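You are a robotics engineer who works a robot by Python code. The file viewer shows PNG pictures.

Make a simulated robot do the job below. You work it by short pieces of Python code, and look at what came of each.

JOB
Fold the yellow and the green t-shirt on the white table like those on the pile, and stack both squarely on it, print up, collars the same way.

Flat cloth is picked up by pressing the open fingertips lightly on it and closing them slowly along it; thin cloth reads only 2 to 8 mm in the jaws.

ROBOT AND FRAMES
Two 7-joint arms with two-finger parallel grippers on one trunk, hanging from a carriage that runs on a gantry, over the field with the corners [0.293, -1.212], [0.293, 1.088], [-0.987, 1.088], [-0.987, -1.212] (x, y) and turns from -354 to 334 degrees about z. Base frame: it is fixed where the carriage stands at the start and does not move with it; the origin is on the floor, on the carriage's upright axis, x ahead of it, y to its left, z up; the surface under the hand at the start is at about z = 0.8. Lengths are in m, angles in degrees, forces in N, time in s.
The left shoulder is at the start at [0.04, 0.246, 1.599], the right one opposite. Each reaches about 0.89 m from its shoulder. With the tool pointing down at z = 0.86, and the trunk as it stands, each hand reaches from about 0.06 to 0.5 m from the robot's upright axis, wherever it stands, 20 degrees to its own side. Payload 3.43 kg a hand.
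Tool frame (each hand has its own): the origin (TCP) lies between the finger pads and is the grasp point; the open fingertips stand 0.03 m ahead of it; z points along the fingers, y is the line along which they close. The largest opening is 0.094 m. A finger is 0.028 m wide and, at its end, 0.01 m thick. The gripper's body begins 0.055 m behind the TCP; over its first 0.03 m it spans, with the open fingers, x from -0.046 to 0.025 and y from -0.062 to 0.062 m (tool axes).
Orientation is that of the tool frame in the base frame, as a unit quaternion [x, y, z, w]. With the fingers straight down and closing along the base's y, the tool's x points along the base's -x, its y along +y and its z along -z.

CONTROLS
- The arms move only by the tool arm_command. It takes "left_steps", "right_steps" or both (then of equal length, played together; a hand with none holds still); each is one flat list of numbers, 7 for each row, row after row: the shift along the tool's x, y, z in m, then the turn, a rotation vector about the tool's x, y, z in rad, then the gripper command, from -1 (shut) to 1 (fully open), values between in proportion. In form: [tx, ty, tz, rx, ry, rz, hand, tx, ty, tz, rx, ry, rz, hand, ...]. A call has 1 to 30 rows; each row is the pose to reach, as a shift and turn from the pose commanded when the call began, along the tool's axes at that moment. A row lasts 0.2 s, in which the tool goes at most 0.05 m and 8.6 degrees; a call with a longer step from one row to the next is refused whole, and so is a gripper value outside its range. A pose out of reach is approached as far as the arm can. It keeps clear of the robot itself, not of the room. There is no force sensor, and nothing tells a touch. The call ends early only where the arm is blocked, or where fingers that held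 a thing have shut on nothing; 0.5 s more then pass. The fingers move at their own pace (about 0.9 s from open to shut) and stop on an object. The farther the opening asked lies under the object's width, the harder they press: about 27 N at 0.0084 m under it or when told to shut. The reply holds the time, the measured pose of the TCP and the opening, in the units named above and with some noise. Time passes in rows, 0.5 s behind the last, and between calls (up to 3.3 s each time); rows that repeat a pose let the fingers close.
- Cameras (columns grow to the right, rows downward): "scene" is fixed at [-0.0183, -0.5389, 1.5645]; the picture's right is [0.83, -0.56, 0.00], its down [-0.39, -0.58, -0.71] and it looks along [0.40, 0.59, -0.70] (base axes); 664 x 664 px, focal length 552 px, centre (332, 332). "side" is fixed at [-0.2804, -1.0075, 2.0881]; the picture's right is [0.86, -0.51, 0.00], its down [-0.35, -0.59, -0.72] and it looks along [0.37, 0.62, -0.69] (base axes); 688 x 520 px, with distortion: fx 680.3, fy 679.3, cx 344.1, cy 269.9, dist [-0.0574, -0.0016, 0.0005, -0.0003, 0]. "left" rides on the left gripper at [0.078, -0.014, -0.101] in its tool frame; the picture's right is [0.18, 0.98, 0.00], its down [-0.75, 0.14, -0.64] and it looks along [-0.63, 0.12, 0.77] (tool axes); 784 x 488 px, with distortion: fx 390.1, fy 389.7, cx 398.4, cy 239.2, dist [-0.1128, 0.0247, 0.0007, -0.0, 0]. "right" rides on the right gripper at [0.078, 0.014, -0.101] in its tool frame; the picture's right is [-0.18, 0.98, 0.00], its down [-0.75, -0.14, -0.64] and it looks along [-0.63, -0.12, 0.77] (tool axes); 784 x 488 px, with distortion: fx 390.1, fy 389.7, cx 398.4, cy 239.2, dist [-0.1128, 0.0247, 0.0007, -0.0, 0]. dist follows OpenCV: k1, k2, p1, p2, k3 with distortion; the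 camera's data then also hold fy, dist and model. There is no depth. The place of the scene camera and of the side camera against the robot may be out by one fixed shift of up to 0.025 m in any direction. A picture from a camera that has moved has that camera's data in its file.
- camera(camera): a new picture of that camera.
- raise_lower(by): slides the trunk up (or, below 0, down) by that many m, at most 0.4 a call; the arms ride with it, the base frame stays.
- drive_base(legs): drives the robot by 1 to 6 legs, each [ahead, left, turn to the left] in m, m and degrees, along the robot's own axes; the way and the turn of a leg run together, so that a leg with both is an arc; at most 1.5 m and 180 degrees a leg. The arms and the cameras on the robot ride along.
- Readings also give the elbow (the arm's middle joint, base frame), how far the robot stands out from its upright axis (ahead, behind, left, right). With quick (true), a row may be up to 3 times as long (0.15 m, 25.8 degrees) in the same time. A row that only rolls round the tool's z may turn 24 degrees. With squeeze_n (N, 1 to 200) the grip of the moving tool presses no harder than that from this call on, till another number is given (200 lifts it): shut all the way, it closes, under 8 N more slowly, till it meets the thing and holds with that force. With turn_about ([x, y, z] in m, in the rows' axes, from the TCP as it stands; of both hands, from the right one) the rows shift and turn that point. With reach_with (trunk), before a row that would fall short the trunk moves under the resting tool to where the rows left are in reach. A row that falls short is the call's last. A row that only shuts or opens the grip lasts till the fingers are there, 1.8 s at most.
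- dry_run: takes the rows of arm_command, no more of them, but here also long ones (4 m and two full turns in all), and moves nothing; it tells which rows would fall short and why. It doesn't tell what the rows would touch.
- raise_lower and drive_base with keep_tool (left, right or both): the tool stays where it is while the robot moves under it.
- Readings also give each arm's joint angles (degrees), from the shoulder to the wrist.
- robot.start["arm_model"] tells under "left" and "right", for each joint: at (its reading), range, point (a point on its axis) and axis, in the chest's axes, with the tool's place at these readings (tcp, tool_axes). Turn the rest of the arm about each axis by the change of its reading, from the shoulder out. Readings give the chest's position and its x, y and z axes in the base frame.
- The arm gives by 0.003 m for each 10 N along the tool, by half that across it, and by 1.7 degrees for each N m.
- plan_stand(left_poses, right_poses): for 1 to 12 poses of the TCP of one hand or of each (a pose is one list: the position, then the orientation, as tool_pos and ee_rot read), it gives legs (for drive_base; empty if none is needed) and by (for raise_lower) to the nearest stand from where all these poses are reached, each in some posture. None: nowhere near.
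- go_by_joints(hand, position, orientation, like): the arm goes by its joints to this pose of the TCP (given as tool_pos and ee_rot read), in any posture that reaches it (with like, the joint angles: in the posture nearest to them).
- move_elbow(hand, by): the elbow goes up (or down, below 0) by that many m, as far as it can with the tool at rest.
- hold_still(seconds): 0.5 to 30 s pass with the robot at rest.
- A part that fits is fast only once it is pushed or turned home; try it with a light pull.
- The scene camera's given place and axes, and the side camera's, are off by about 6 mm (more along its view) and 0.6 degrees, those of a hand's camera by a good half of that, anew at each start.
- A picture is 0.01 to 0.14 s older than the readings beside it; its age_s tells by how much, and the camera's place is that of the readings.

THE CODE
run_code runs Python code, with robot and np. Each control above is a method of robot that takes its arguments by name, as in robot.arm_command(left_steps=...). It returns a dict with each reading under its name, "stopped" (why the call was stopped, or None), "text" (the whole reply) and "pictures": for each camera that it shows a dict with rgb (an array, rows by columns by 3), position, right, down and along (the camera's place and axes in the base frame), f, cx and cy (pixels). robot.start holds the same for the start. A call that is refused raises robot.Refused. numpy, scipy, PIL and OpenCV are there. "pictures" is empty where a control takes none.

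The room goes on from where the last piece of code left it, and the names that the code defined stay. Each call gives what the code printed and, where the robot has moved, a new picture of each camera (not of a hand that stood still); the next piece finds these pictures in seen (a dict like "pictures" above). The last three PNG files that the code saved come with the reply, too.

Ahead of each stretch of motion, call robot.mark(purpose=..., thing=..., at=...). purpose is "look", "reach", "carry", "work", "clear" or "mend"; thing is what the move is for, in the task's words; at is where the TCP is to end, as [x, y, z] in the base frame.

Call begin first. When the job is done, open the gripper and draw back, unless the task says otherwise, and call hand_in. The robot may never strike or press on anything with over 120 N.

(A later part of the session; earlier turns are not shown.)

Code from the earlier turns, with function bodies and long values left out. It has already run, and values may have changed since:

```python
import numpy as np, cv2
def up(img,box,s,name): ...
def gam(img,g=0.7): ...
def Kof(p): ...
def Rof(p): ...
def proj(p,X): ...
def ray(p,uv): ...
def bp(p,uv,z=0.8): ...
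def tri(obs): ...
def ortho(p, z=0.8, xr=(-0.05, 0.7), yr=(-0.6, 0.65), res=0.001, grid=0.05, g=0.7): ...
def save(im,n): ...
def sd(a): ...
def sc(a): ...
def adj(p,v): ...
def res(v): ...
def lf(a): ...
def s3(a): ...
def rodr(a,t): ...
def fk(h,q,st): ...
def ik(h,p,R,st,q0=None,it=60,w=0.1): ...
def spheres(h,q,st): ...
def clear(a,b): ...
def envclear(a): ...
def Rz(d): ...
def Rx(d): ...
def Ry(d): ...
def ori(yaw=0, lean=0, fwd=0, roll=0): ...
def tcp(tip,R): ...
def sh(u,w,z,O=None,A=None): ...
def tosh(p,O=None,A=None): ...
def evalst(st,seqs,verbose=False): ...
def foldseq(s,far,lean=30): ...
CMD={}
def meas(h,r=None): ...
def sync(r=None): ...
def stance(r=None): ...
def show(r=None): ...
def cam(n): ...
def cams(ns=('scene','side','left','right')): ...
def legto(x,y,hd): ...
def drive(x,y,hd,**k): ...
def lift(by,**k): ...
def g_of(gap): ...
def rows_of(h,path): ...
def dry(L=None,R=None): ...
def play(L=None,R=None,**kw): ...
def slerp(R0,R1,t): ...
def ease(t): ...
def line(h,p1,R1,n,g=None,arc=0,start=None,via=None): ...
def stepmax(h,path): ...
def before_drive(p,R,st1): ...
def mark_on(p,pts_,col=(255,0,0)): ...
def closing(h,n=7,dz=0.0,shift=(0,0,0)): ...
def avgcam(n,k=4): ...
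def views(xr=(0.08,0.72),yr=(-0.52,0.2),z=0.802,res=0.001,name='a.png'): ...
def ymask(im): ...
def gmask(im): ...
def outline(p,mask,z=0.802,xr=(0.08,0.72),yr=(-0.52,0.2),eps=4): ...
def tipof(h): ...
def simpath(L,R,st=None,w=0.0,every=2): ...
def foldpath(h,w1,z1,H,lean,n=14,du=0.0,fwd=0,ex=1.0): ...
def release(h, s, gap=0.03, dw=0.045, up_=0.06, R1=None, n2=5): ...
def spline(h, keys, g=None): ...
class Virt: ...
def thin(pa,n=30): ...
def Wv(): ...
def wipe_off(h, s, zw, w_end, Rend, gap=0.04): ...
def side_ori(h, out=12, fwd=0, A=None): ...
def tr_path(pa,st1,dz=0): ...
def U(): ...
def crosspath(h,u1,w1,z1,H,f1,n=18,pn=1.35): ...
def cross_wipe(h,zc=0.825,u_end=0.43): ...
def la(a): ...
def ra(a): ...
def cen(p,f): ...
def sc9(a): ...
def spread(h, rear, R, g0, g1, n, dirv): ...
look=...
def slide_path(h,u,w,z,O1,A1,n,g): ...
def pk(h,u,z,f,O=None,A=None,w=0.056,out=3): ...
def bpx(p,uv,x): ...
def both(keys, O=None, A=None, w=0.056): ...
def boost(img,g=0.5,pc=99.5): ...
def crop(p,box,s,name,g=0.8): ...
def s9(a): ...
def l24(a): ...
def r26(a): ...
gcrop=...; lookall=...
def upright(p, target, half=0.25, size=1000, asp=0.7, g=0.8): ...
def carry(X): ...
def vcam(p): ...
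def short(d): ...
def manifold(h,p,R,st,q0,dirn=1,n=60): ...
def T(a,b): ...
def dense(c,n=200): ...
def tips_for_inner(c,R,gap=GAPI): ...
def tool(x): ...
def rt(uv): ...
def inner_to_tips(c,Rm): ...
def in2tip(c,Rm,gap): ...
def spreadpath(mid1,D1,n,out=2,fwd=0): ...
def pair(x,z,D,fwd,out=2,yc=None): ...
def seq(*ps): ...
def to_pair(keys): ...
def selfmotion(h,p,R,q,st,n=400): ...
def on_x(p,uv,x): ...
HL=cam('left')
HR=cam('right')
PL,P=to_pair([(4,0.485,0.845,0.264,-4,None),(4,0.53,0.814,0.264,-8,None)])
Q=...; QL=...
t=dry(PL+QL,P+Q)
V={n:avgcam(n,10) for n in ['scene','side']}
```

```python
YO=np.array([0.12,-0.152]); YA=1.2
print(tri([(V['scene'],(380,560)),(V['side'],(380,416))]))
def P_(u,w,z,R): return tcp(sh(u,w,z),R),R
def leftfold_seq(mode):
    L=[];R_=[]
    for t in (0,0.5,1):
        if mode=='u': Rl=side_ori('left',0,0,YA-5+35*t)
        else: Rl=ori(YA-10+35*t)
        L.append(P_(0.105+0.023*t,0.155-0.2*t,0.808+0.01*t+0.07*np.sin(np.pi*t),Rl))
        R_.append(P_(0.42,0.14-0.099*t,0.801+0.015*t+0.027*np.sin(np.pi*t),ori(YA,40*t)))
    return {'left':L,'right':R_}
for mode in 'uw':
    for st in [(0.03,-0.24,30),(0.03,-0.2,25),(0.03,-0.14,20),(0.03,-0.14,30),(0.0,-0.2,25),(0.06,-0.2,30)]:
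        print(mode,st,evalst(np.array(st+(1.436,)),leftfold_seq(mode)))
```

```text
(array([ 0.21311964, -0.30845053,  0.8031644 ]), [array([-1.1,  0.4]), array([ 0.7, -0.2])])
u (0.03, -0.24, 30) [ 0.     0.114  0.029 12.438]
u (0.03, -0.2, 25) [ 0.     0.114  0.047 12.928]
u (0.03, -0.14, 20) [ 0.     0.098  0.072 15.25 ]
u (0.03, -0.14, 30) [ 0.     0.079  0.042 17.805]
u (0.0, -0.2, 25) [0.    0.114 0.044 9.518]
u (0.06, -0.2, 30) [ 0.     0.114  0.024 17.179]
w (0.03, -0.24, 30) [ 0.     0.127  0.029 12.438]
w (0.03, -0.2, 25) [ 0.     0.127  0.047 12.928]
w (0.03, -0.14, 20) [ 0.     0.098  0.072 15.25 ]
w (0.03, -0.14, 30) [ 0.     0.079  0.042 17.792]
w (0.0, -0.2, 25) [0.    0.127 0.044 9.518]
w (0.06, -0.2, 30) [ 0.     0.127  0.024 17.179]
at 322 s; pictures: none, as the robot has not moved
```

```python
stA=np.array([0.03,-0.17,22.0])
RLg=side_ori('left',0,0,YA-5); RRg=ori(YA)
tgL=P_(0.108,0.157,0.865,RLg); tgR=P_(0.418,0.137,0.865,RRg)
bl=before_drive(*tgL,stA); br=before_drive(*tgR,stA); print(bl[0],br[0])
PL=line('left',bl[0],bl[1],15,g_of(0.034),arc=0.015); P=line('right',br[0],br[1],18,g_of(0.035),arc=0.015)
PL=PL+[PL[-1]]*3
print(stepmax('left',PL),stepmax('right',P),dry(PL,P)); simpath(PL,P,every=3)
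```

```text
[ 0.27773924 -0.04727966  0.895     ] [ 0.56023957 -0.17648323  0.895     ]
(np.float64(0.026), np.float64(2.3)) (np.float64(0.008), np.float64(7.9)) every row is in reach
1  l q[14, -4, -13, 81, 4, -87, -82] e0.000 elb[0.18, 0.08, 1.12] env0.077 r q[16, -4, -13, 79, 7, -87, -80] e0.000 elb[0.19, -0.35, 1.12] env0.066 clr 0.172
4  l q[6, -2, -15, 91, 0, -91, -81] e0.000 elb[0.14, 0.09, 1.1] env0.128 r q[17, -4, -17, 77, 13, -88, -67] e0.000 elb[0.2, -0.35, 1.12] env0.066 clr 0.136
7  l q[-3, 1, -19, 102, -2, -94, -81] e0.000 elb[0.08, 0.1, 1.1] env0.189 r q[19, -5, -21, 74, 22, -88, -50] e0.000 elb[0.21, -0.34, 1.13] env0.068 clr 0.107
10  l q[-12, 5, -25, 109, -2, -94, -81] e0.000 elb[0.03, 0.13, 1.1] env0.199 r q[21, -8, -24, 69, 31, -88, -33] e0.000 elb[0.22, -0.33, 1.13] env0.076 clr 0.115
13  l q[-17, 11, -31, 113, -2, -92, -79] e0.000 elb[-0.0, 0.15, 1.11] env0.199 r q[23, -11, -24, 63, 36, -86, -15] e0.000 elb[0.23, -0.31, 1.14] env0.088 clr 0.110
16  l q[-19, 13, -34, 114, -3, -91, -77] e0.000 elb[-0.01, 0.17, 1.11] env0.199 r q[24, -14, -22, 58, 36, -84, 3] e0.000 elb[0.23, -0.29, 1.15] env0.082 clr 0.107
18  l q[-19, 13, -34, 114, -2, -91, -77] e0.000 elb[-0.01, 0.17, 1.11] env0.199 r q[25, -15, -21, 56, 33, -83, 14] e0.000 elb[0.23, -0.29, 1.15] env0.078 clr 0.105
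at 322 s; pictures: scene, side
```

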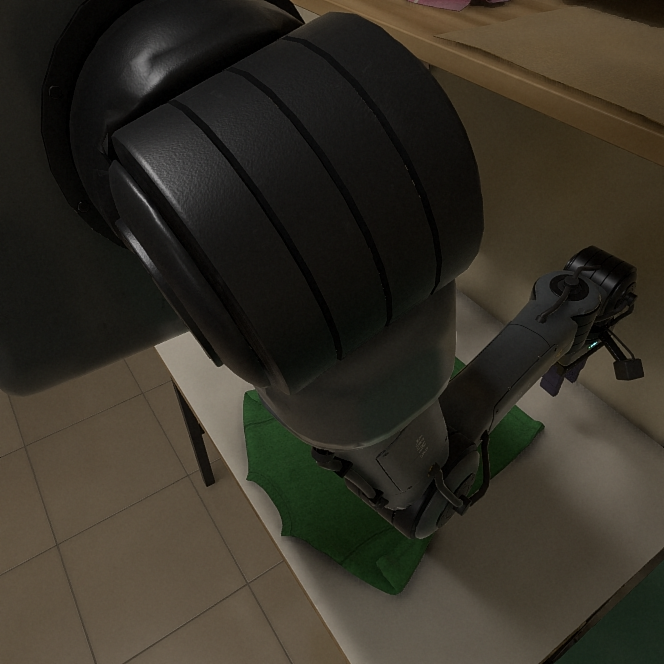

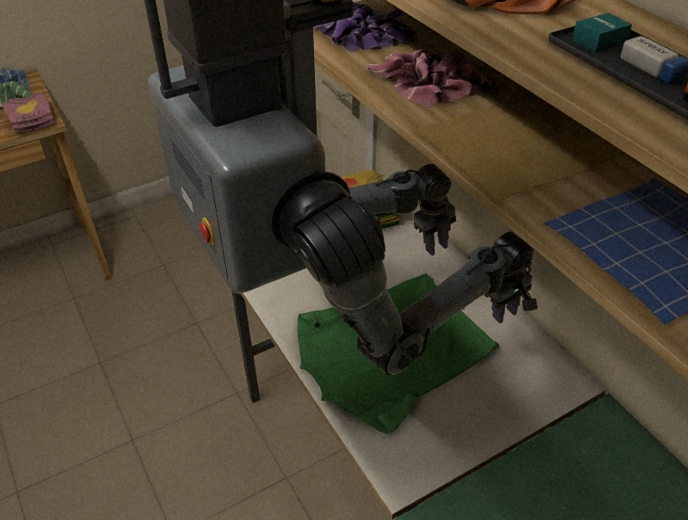

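```python
robot.mark(purpose='reach',thing='green t-shirt: left cuff and hem corner',at=[float(v) for v in tgR[0]])
ok=play(PL,P)
if ok:
    r=drive(*stA); print(r['stopped'])
show(); lookall()
save(np.hstack([ortho(HL,0.808,(0.14,0.36),(-0.08,0.1),0.0003,0.02,0.5),ortho(HR,0.803,(0.42,0.64),(-0.1,0.08),0.0003,0.02,0.5)]),'a.png')
gcrop(HL,'b.png',(220,0,620,300),1000,0.55)
```

```text
>> ["left joints allow a turn about the tool's z of: [150.0, -300.0]", "right joints allow a turn about the tool's z of: [20.0, -360.0]"]
None
t 330.2 stopped None stance [ 0.03  -0.171 21.92   1.437]
  left tcp [0.224  0.0058 0.8949] err mm [0. 0. 0.] z [ 0.01 -0.   -1.  ] gap 0.0339 q [-18.6, 14.2, -35.9, 113.7, 3.9, -90.2, -81.4] elb [-0.125, 0.102, 1.113]
  right tcp [ 0.5344 -0.0077  0.8951] err mm [0. 0. 0.] z [ 0.  0. -1.] gap 0.0347 q [24.1, -9.0, -20.7, 59.9, -7.4, -85.4, 50.8] elb [0.286, -0.264, 1.145]
b.png box [220, 0, 620, 300] scale 2.5
at 330 s; pictures: scene, right, left, side, a.png, b.png
```

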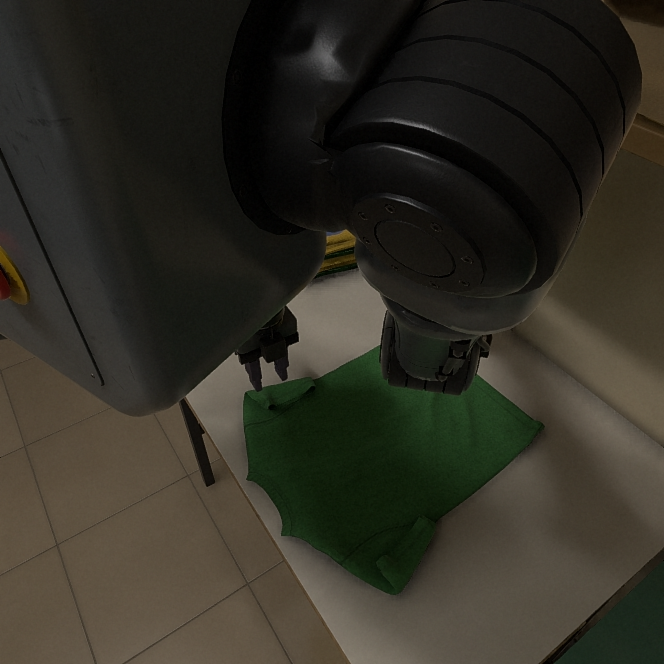

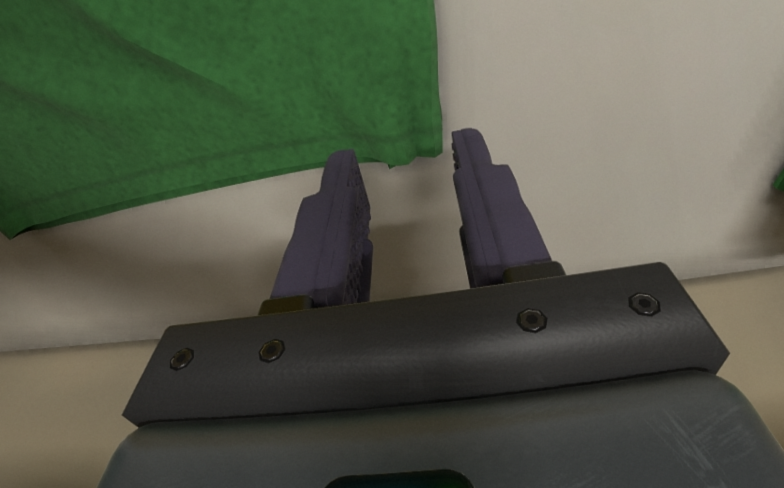

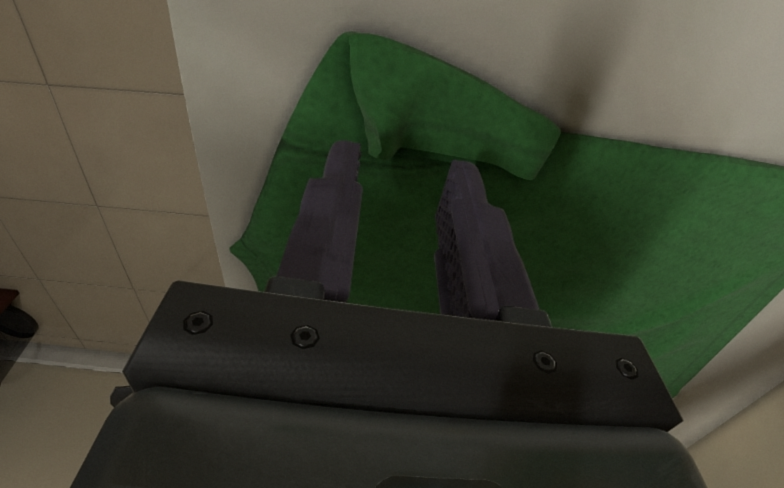

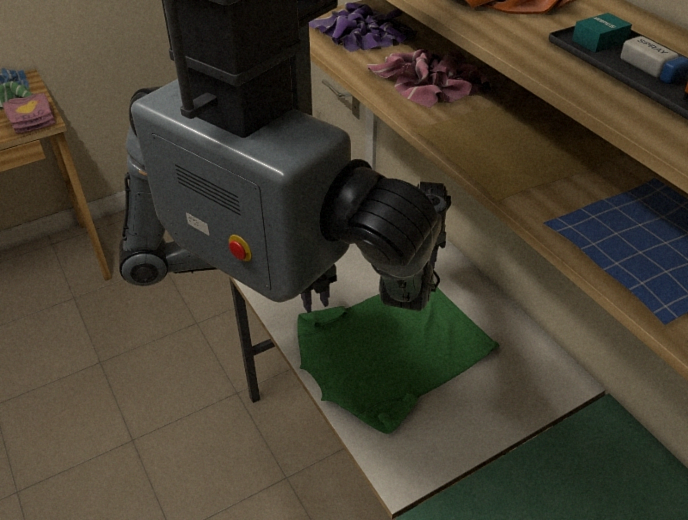

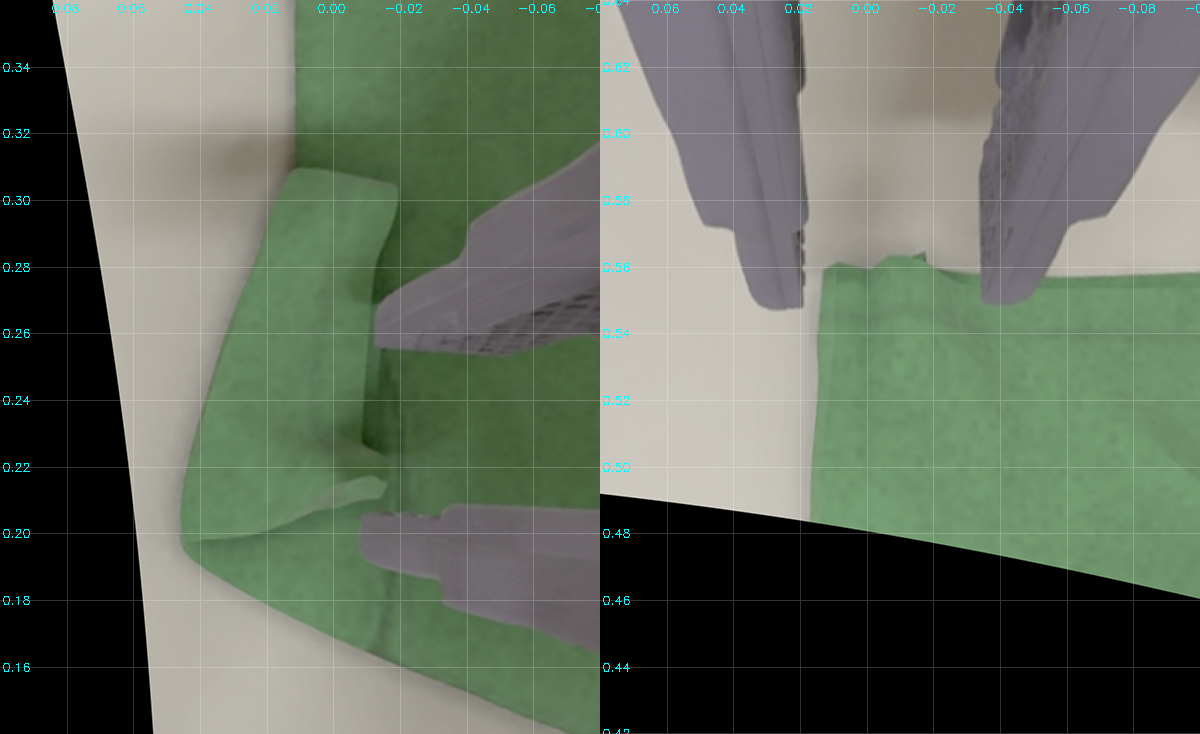

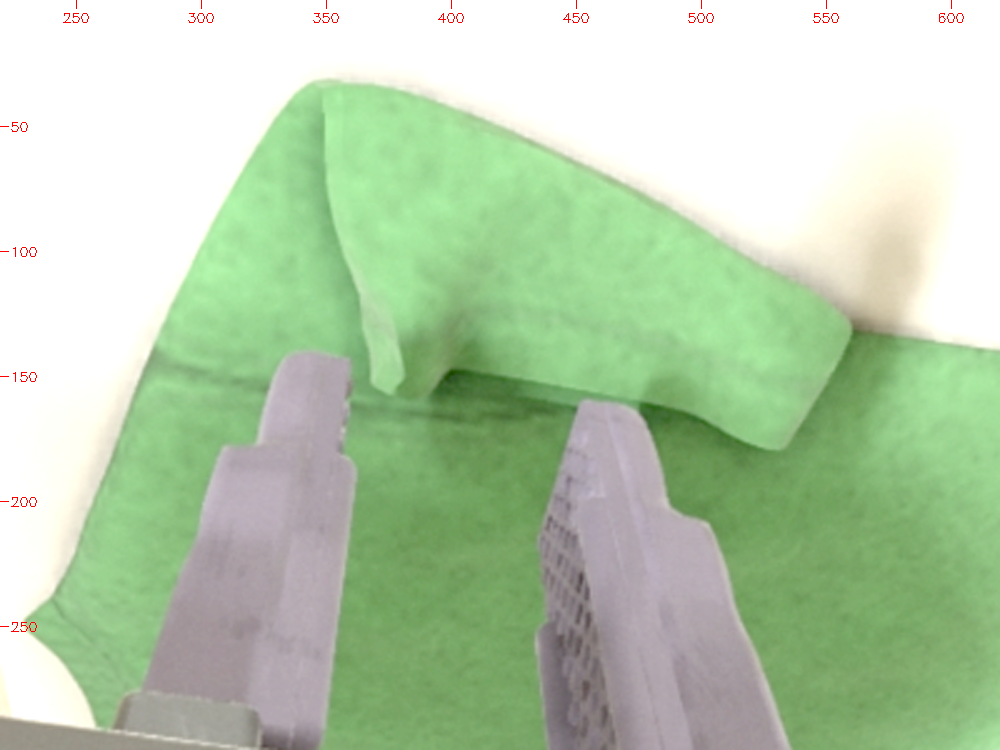

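```python
gcrop(V['scene'],'b.png',(235,365,325,425),1000,0.6)
print(tosh(outline(V['scene'],gmask)).round(3).tolist())
print(tosh(outline(V['side'],gmask)).round(3).tolist())
save(np.hstack([ortho(V[n],0.803,(0.08,0.62),(-0.42,0.12),0.0008) for n in V]),'a.png')
```

```text
b.png box [235, 365, 325, 425] scale 11.111
[[0.447, -0.139], [0.44, 0.002], [0.404, -0.011], [0.381, -0.012], [0.364, 0.009], [0.352, 0.015], [0.342, 0.034], [0.32, 0.05], [0.32, 0.056], [0.299, 0.072], [0.305, 0.108], [0.343, 0.159], [0.195, 0.158], [0.189, 0.172], [0.119, 0.196], [0.105, 0.194], [0.09, 0.204], [0.079, 0.2], [0.005, 0.056], [0.018, 0.025], [0.018, -0.017], [0.002, -0.052], [0.021, -0.069], [0.051, -0.153], [0.075, -0.201], [0.09, -0.205], [0.124, -0.194], [0.196, -0.158], [0.342, -0.155]]
[[0.446, -0.136], [0.437, 0.098], [0.416, 0.093], [0.372, 0.058], [0.35, 0.057], [0.287, 0.119], [0.293, 0.156], [0.201, 0.155], [0.184, 0.173], [0.089, 0.203], [0.079, 0.199], [0.006, 0.057], [0.017, 0.023], [0.018, -0.011], [0.002, -0.053], [0.025, -0.078], [0.048, -0.146], [0.077, -0.201], [0.105, -0.199], [0.196, -0.156], [0.341, -0.155]]
at 330 s; pictures: b.png, a.png
```

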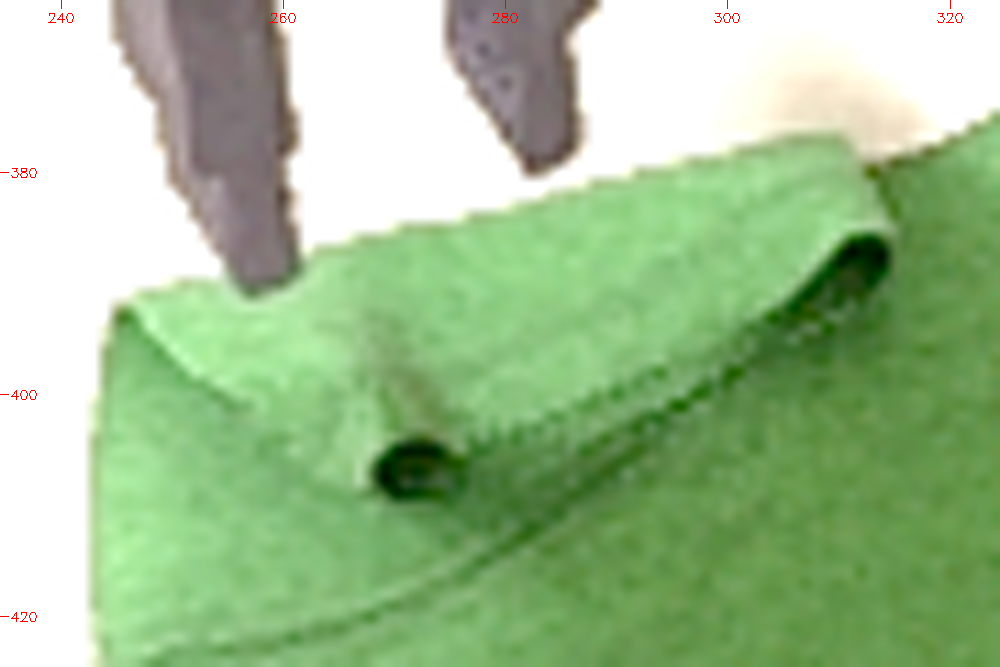

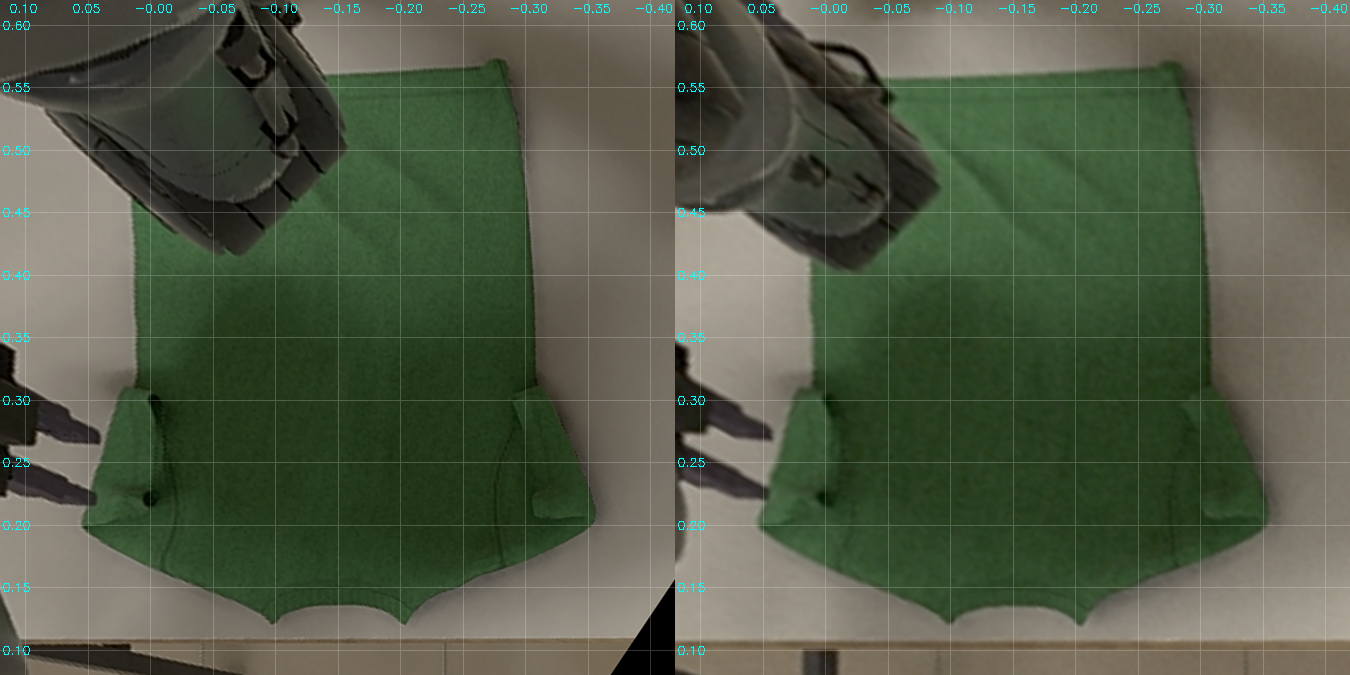

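```python
dLl=np.array([0,0])
for a,b in [((271,403.7),(376,156)),((277,406),(399,149)),((292,399),(470,157)),((313,385.5),(532,178))]:
    print(tri([(V['scene'],a),(HL,b)]))
RLg=side_ori('left',0,0,YA-3)
gL=np.array([0.2135,0.006,0.8085]); gR=sh(0.418,0.1315,0.8012)
print(tosh(gL),gR)
def yawpath(h,u1,w1,z1,H,dyaw,n=15,fwd=0,lean=0):
    t0=tipof(h); u0,w0=tosh(t0)[0]; R0=CMD[h][1]; o=[]
    for i in range(1,n+1):
        t=ease(i/n); c=0.5-0.5*np.cos(np.pi*t); c=0.7*c+0.3*t
        R=Rz(YA)@Ry(-fwd*t)@Rx(lean*t)@Rz(-YA)@Rz(dyaw*t)@R0
        o.append((tcp(sh(u0+(u1-u0)*c,w0+(w1-w0)*c,t0[2]+(z1-t0[2])*c+H*np.sin(np.pi*t)),R),R,-1.0))
    return o
with Virt() as v:
    A_=spline('left',[(3,gL+[0,0,0.018],RLg,None),(3,gL,RLg,None)]); B_=spline('right',[(3,gR+[0,0,0.018],RRg,None),(3,gR,RRg,None)])
    v.add(A_,B_)
    C_=closing('left',7,shift=(-0.004,0,0)); D_=closing('right',7,shift=-0.014*np.r_[Rz(YA)[:2,1],0])
    v.add(C_,D_)
    print(tosh(tipof('left')),tosh(tipof('right')))
    F1=yawpath('left',0.122,-0.050,0.819,0.07,34); F2=foldpath('right',0.048,0.817,0.027,40,15,ex=0.9)
print(dry(A_+C_+F1,B_+D_+F2)); simpath(A_+C_+F1,B_+D_+F2,every=4)
```

```text
(array([ 0.21599242, -0.00757373,  0.82284817]), [array([-0.6,  0.3]), array([2. , 0.8])])
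(array([ 0.2268115 , -0.00848063,  0.81033934]), [array([-0.1,  0.1]), array([0.3, 0.1])])
(array([ 0.26062288, -0.00822916,  0.80900232]), [array([ 2.2, -1.4]), array([-7.9, -2.6])])
(array([ 0.29737204, -0.01145887,  0.8199912 ]), [array([ 0.2, -0.2]), array([-1. , -0.3])])
[[0.0967884  0.15600723]] [ 0.5351544  -0.01177491  0.8012    ]
[[0.09278927 0.156091  ]] [[0.418  0.1175]]
left hand would fall short: row 27, 28 (row 27: the arm would meet the other arm; short by 0.01 m and 1.0 degrees; another posture of the arm reaches the last pose; with reach_with the robot looks for a place from which the rows are in reach)
1  l q[-19, 14, -36, 112, 4, -88, -81] e0.000 elb[-0.13, 0.1, 1.11] env0.268 r q[25, -9, -21, 56, -9, -82, 52] e0.000 elb[0.29, -0.26, 1.15] env0.072 clr 0.140
5  l q[-19, 14, -35, 105, 2, -82, -78] e0.000 elb[-0.13, 0.1, 1.11] env0.295 r q[29, -8, -23, 44, -15, -73, 59] e0.000 elb[0.31, -0.26, 1.16] env0.064 clr 0.145
9  l q[-19, 14, -35, 105, -1, -81, -75] e0.000 elb[-0.13, 0.1, 1.11] env0.295 r q[30, -6, -25, 43, -21, -71, 66] e0.000 elb[0.32, -0.27, 1.16] env0.061 clr 0.147
13  l q[-19, 15, -35, 105, -4, -81, -72] e0.000 elb[-0.13, 0.11, 1.11] env0.295 r q[30, -5, -26, 44, -28, -71, 72] e0.000 elb[0.32, -0.27, 1.16] env0.059 clr 0.150
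17  l q[-19, 15, -36, 108, -5, -84, -67] e0.000 elb[-0.13, 0.11, 1.11] env0.291 r q[28, -2, -24, 49, -36, -69, 77] e0.000 elb[0.32, -0.29, 1.15] env0.061 clr 0.149
21  l q[-12, 15, -50, 113, 2, -93, -52] e0.000 elb[-0.1, 0.11, 1.11] env0.243 r q[20, 2, -14, 62, -50, -63, 82] e0.000 elb[0.3, -0.33, 1.13] env0.072 clr 0.140
25  l q[-3, 8, -65, 102, 9, -94, -33] e0.000 elb[-0.03, 0.09, 1.1] env0.241 r q[15, 7, -6, 66, -59, -49, 82] e0.000 elb[0.28, -0.37, 1.12] env0.078 clr 0.120
29  l q[-1, 1, -69, 89, 12, -87, -24] e0.000 elb[-0.01, 0.05, 1.1] env0.280 r q[14, 11, -7, 61, -59, -33, 79] e0.000 elb[0.29, -0.4, 1.12] env0.076 clr 0.114
30  l q[-1, 1, -69, 87, 12, -86, -23] e0.000 elb[-0.01, 0.05, 1.1] env0.287 r q[14, 12, -8, 60, -59, -30, 79] e0.000 elb[0.29, -0.4, 1.12] env0.075 clr 0.118
at 330 s; pictures: scene, side
```

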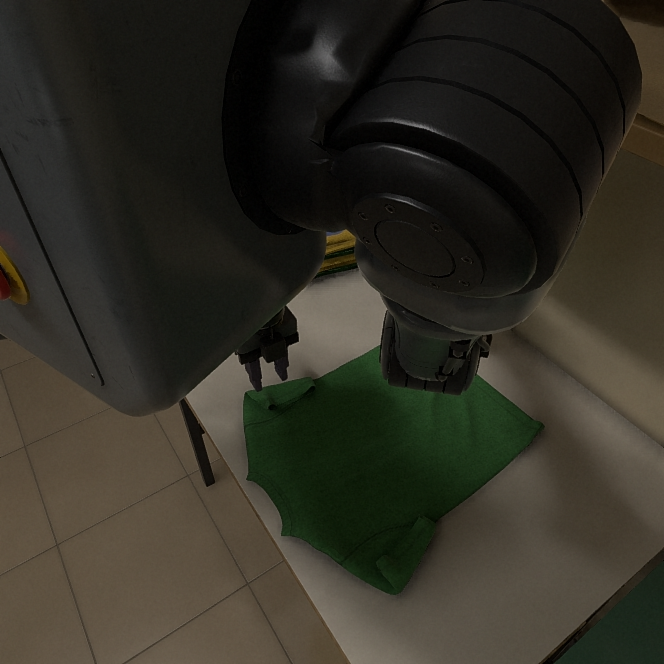

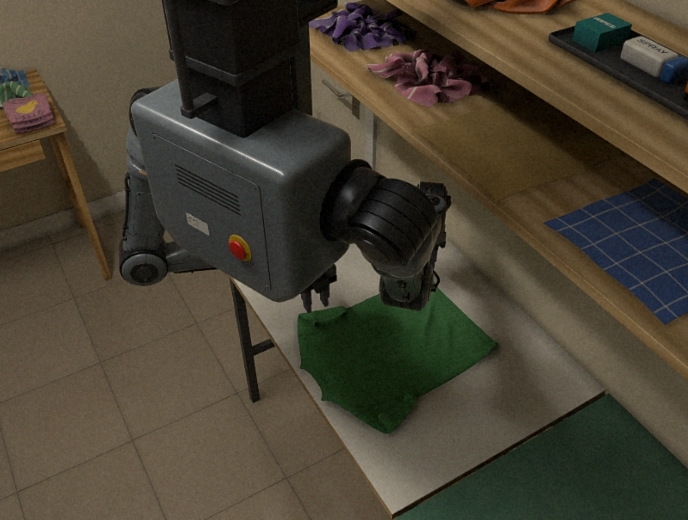

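```python
gL=np.array([0.2145,0.005,0.8085]); gR=sh(0.418,0.135,0.8012)
with Virt() as v:
    A_=spline('left',[(3,gL+[0,0,0.02],RLg,None),(3,gL,RLg,None)]); B_=spline('right',[(3,gR+[0,0,0.018],RRg,g_of(0.032)),(3,gR,RRg,None)])
    v.add(A_,B_)
    C_=closing('left',7,shift=(-0.003,0,0)); D_=closing('right',7,shift=-0.0125*Rz(YA)[:,1])
    v.add(C_,D_)
    F1=yawpath('left',0.117,-0.050,0.818,0.07,32,fwd=13,lean=-10); F2=foldpath('right',0.0595,0.817,0.024,42,15,ex=0.9)
t=dry(A_+C_+F1,B_+D_+F2); print(t,stepmax('left',A_+C_+F1),stepmax('right',B_+D_+F2))
if 'every row' in t:
    robot.mark(purpose='reach',thing='green t-shirt: left cuff and hem corner',at=[float(x) for x in B_[-1][0]])
    play(A_+C_,B_+D_); show(); lookall()
    save(np.hstack([crop(HL,(250,20,570,300),2.5,None,0.55),crop(HR,(250,20,570,300),2.5,None,0.55)]),'a.png')
    gcrop(V['scene'],'b.png',(225,340,345,430),1000,0.6)
```

```text
every row is in reach (np.float64(0.024), np.float64(3.0)) (np.float64(0.019), np.float64(3.5))
  >> ["left joints allow a turn about the tool's z of: [240.0, -140.0]", "right joints allow a turn about the tool's z of: [40.0, -350.0]"]
t 333.2 stopped None stance [ 0.03  -0.171 21.943  1.437]
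  left tcp [0.2118 0.0054 0.8387] err mm [0.3 0.4 0.2] z [ 0.  0. -1.] gap 0.0024 q [-19.2, 14.1, -36.1, 104.9, 4.0, -81.1, -79.4] elb [-0.128, 0.1, 1.114]
  right tcp [ 0.5355 -0.0199  0.8327] err mm [0.2 0.9 1.5] z [ 0.01  0.   -1.  ] gap 0.0056 q [26.2, -8.7, -21.2, 46.8, -6.2, -73.9, 49.5] elb [0.297, -0.262, 1.151]
b.png box [225, 340, 345, 430] scale 8.333
at 333 s; pictures: scene, right, left, side, a.png, b.png
```

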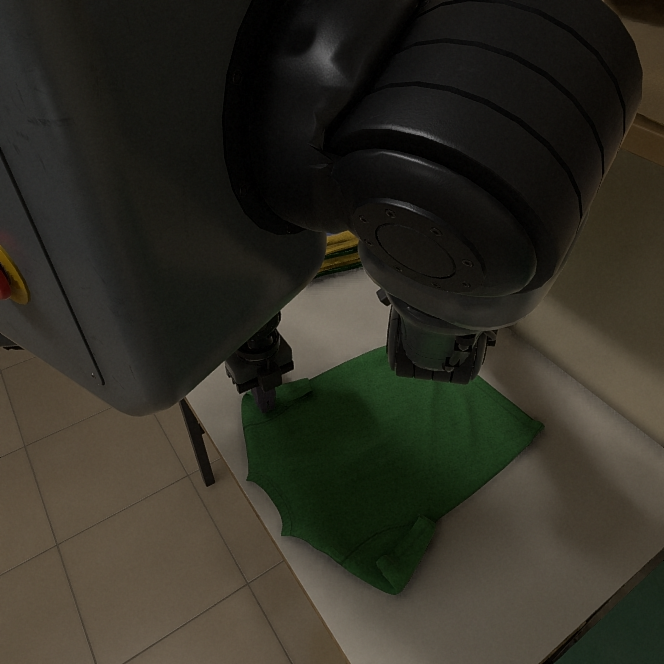

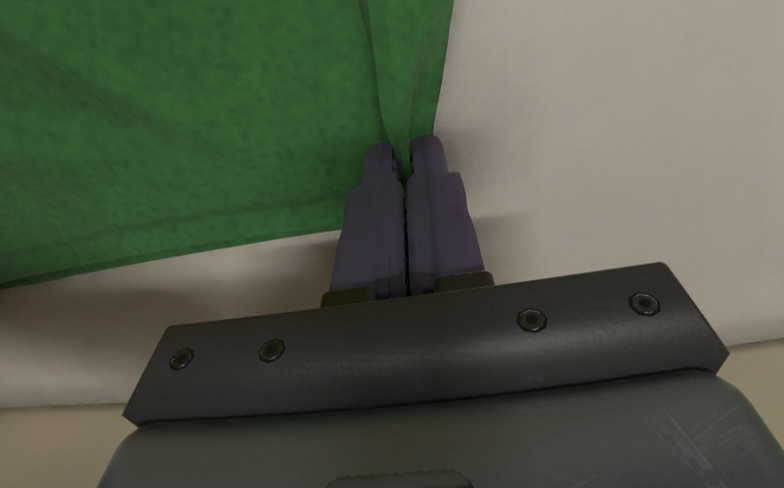

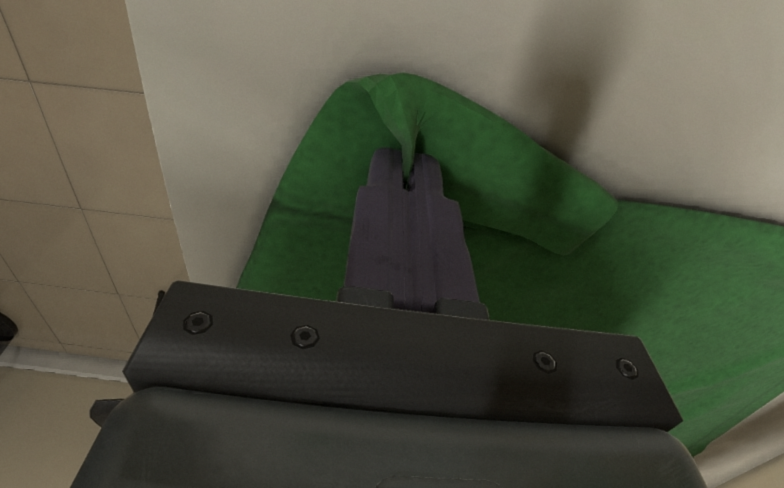

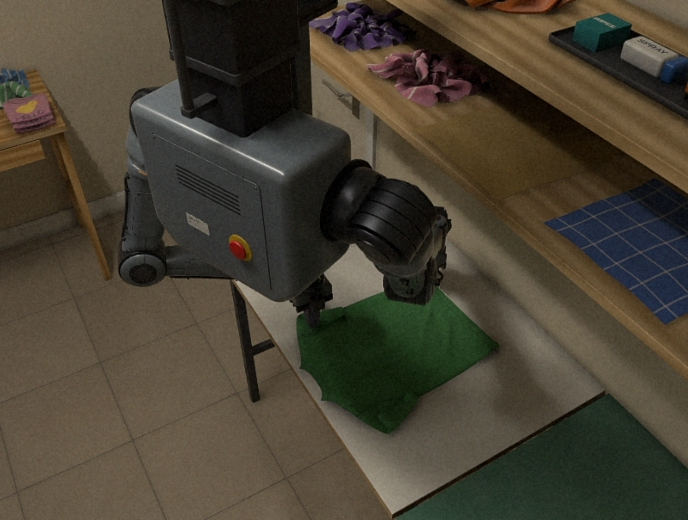

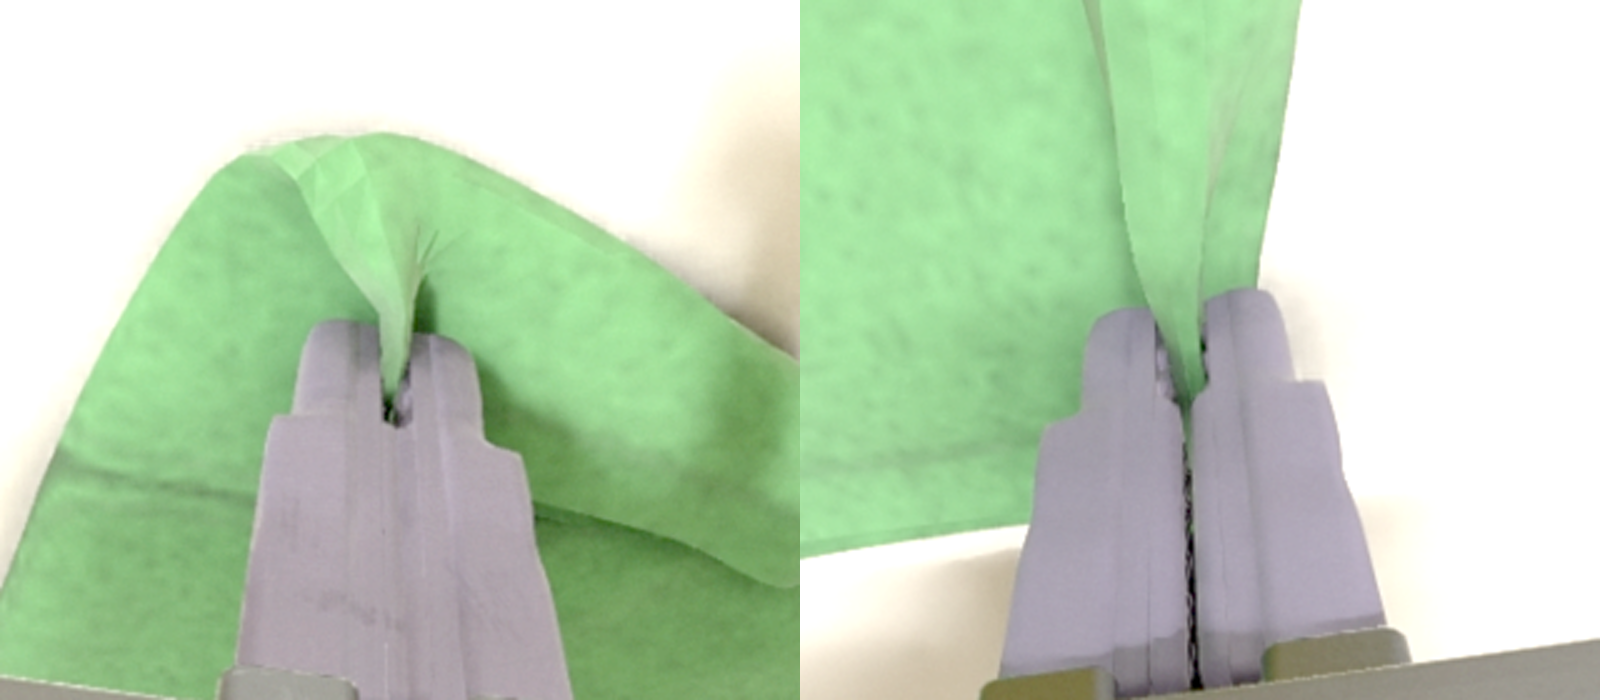

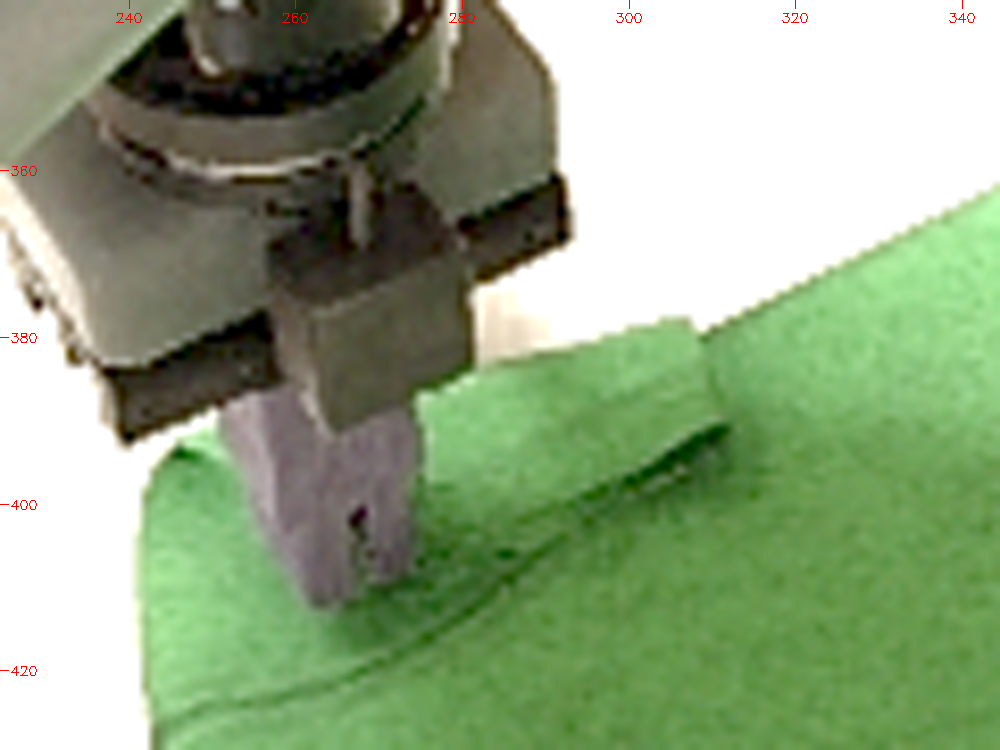

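```python
robot.mark(purpose='work',thing='green t-shirt: fold its left side in',at=[float(x) for x in F2[-1][0]])
play(F1,F2); show()
look(0.81,(0.08,0.62),(-0.40,0.14))
gcrop(V['scene'],'b.png',(225,320,565,610),1000,0.7)
```

```text
>> ["left joints allow a turn about the tool's z of: [290.0, -60.0]", "right joints allow a turn about the tool's z of: [40.0, -340.0]"]
t 337.1 stopped None stance [ 0.03  -0.171 21.938  1.437]
  left tcp [ 0.2322 -0.1946  0.847 ] err mm [ 0.9 -0.1  0.2] z [ 0.22 -0.17 -0.96] gap 0.0024 q [-11.8, 6.4, -64.9, 94.7, 23.3, -65.9, -41.9] elb [-0.08, 0.06, 1.102]
  right tcp [ 0.5374 -0.1039  0.8397] err mm [ 0.3 -0.1  0.4] z [-0.02  0.67 -0.74] gap 0.0035 q [13.8, -3.5, 20.0, 57.1, -60.5, -50.0, 55.9] elb [0.257, -0.334, 1.115]
b.png box [225, 320, 565, 610] scale 2.941
at 337 s; pictures: scene, right, left, side, a.png, b.png
```

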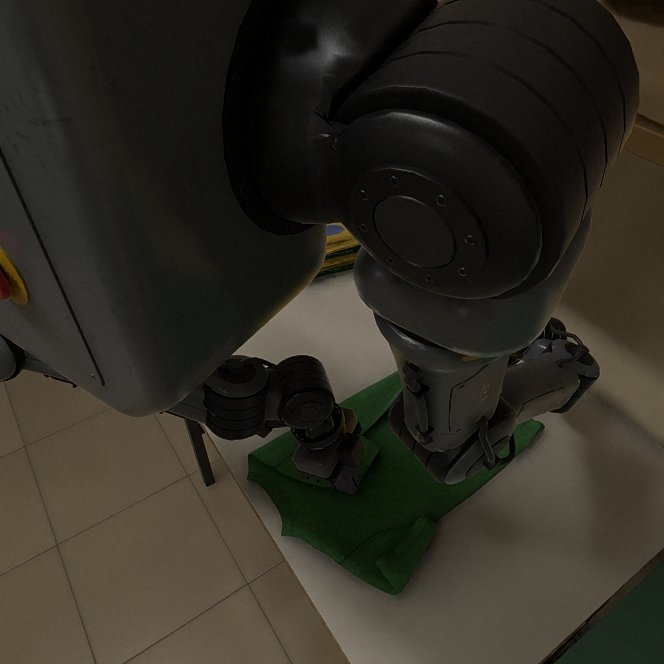

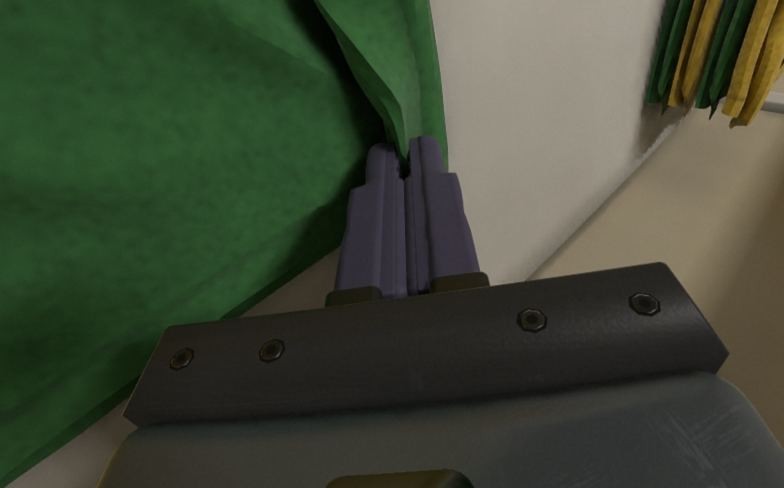

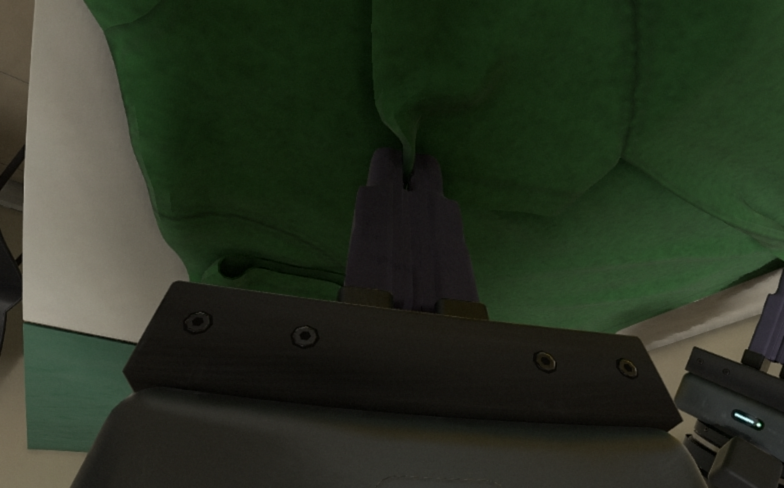

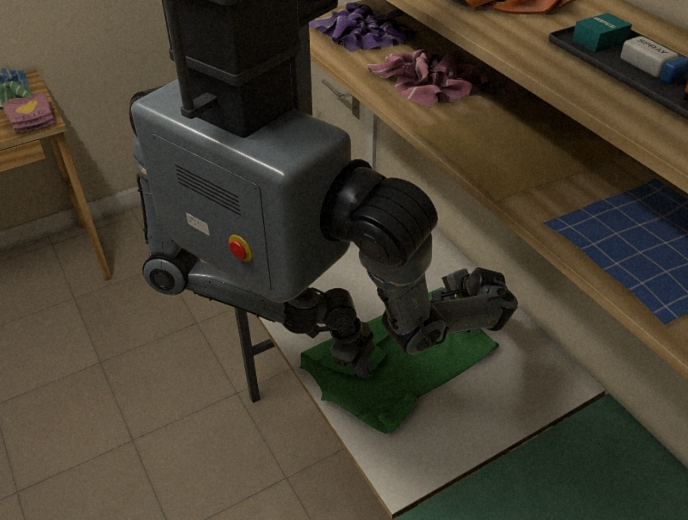

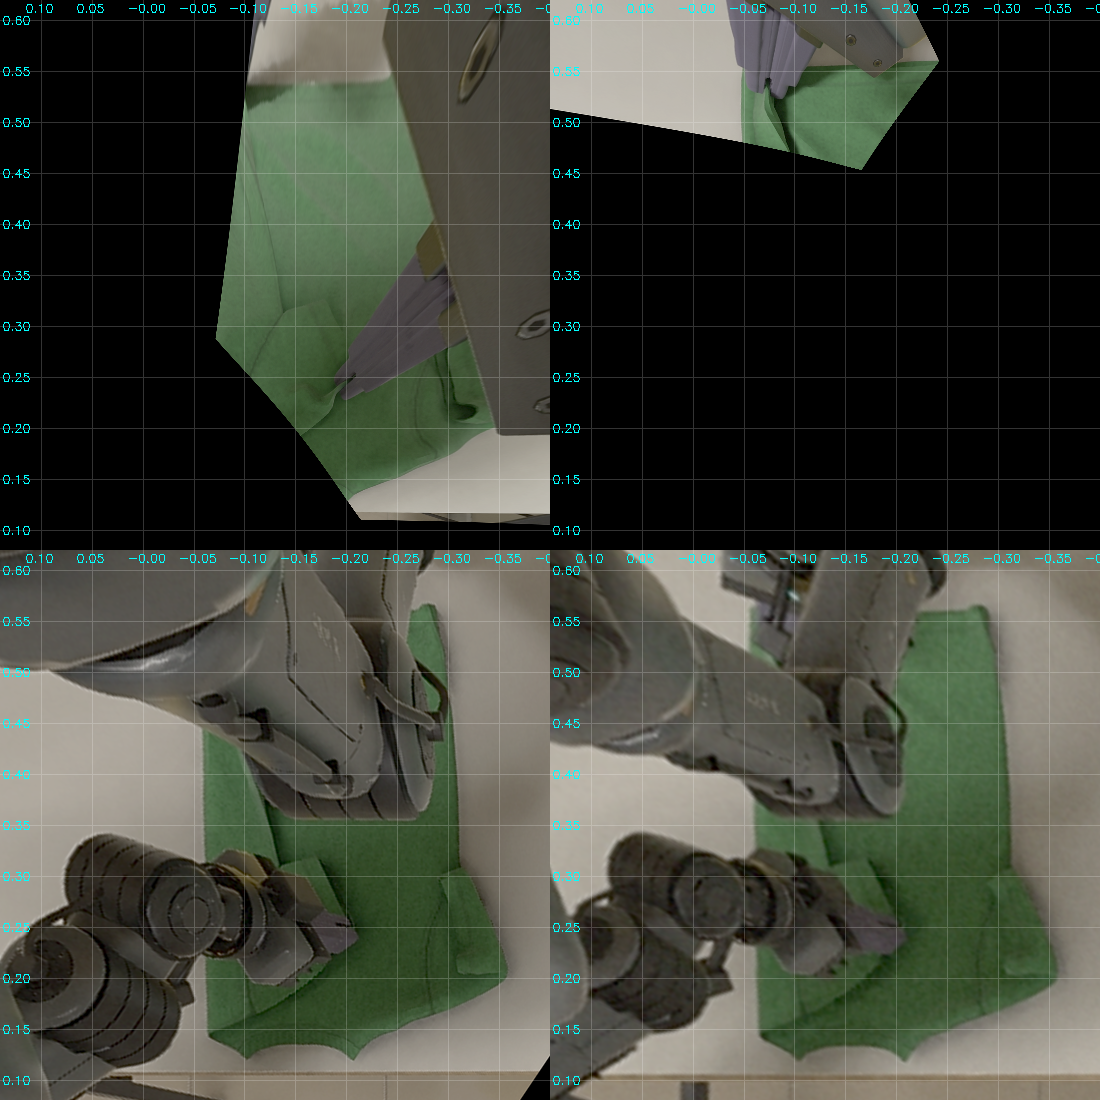

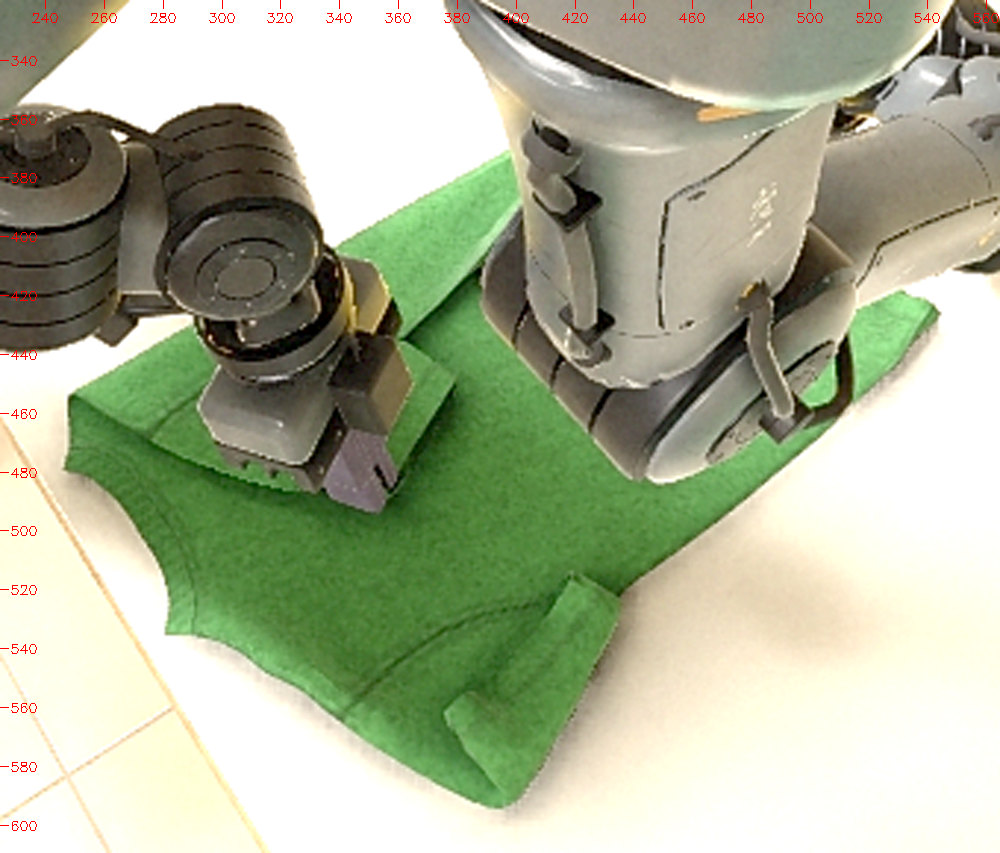

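```python
tl=tipof('left'); RLn=CMD['left'][1]
P=wipe_off('right',1,0.8125,0.0,ori(YA,8),gap=0.034)
PL=spline('left',[(3,tl+[0,0,0.001],None,g_of(0.03)),(4,tl+[-0.005,0.012,0.05],None,None),(9,sh(0.13,0.06,0.90),side_ori('left',4,6,YA+30),None)])
t=dry(PL,P); print(t,stepmax('left',PL),stepmax('right',P)); simpath(PL,P,every=4)
if 'every row' in t:
    robot.mark(purpose='clear',thing='green t-shirt: left side folded',at=[float(x) for x in P[-1][0]])
    play(PL,P); show()
    look(0.81,(0.08,0.62),(-0.40,0.14))
```

```text
every row is in reach (np.float64(0.017), np.float64(1.2)) (np.float64(0.028), np.float64(5.7))
1  l q[-11, 7, -65, 95, 23, -66, -41] e0.000 elb[-0.08, 0.06, 1.1] env0.294 r q[13, -2, 17, 58, -61, -48, 59] e0.000 elb[0.26, -0.34, 1.11] env0.088 clr 0.102
5  l q[-9, 10, -69, 100, 23, -70, -37] e0.000 elb[-0.07, 0.08, 1.1] env0.294 r q[15, 2, -4, 66, -50, -63, 73] e0.000 elb[0.27, -0.35, 1.12] env0.083 clr 0.109
9  l q[-4, 13, -73, 108, 27, -79, -35] e0.000 elb[-0.06, 0.11, 1.1] env0.263 r q[19, 4, -14, 63, -46, -70, 78] e0.000 elb[0.29, -0.35, 1.13] env0.074 clr 0.120
13  l q[-1, 16, -72, 112, 26, -87, -35] e0.000 elb[-0.04, 0.13, 1.1] env0.237 r q[15, 7, -9, 68, -53, -70, 79] e0.000 elb[0.28, -0.37, 1.12] env0.079 clr 0.154
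16  l q[-2, 18, -66, 114, 24, -91, -37] e0.000 elb[-0.05, 0.14, 1.11] env0.224 r q[13, -3, 9, 78, -66, -87, 79] e0.000 elb[0.25, -0.33, 1.11] env0.091 clr 0.140
  >> ["left joints allow a turn about the tool's z of: [200.0, -240.0]", "right joints allow a turn about the tool's z of: [200.0, -310.0]"]
t 340.7 stopped None stance [ 0.03  -0.171 21.938  1.437]
  left tcp [ 0.2449 -0.089   0.9301] err mm [-0.1  0.1  0.3] z [ 0.12 -0.01 -0.99] gap 0.0297 q [-0.2, 17.7, -69.1, 113.2, 32.3, -91.8, -43.0] elb [-0.043, 0.146, 1.105]
  right tcp [ 0.5382 -0.1596  0.9023] err mm [-0.  -0.2  0.1] z [ 0.    0.14 -0.99] gap 0.0347 q [9.2, -5.6, 8.9, 82.8, -48.0, -88.6, 60.6] elb [0.227, -0.327, 1.109]
at 341 s; pictures: scene, right, left, side, a.png
```

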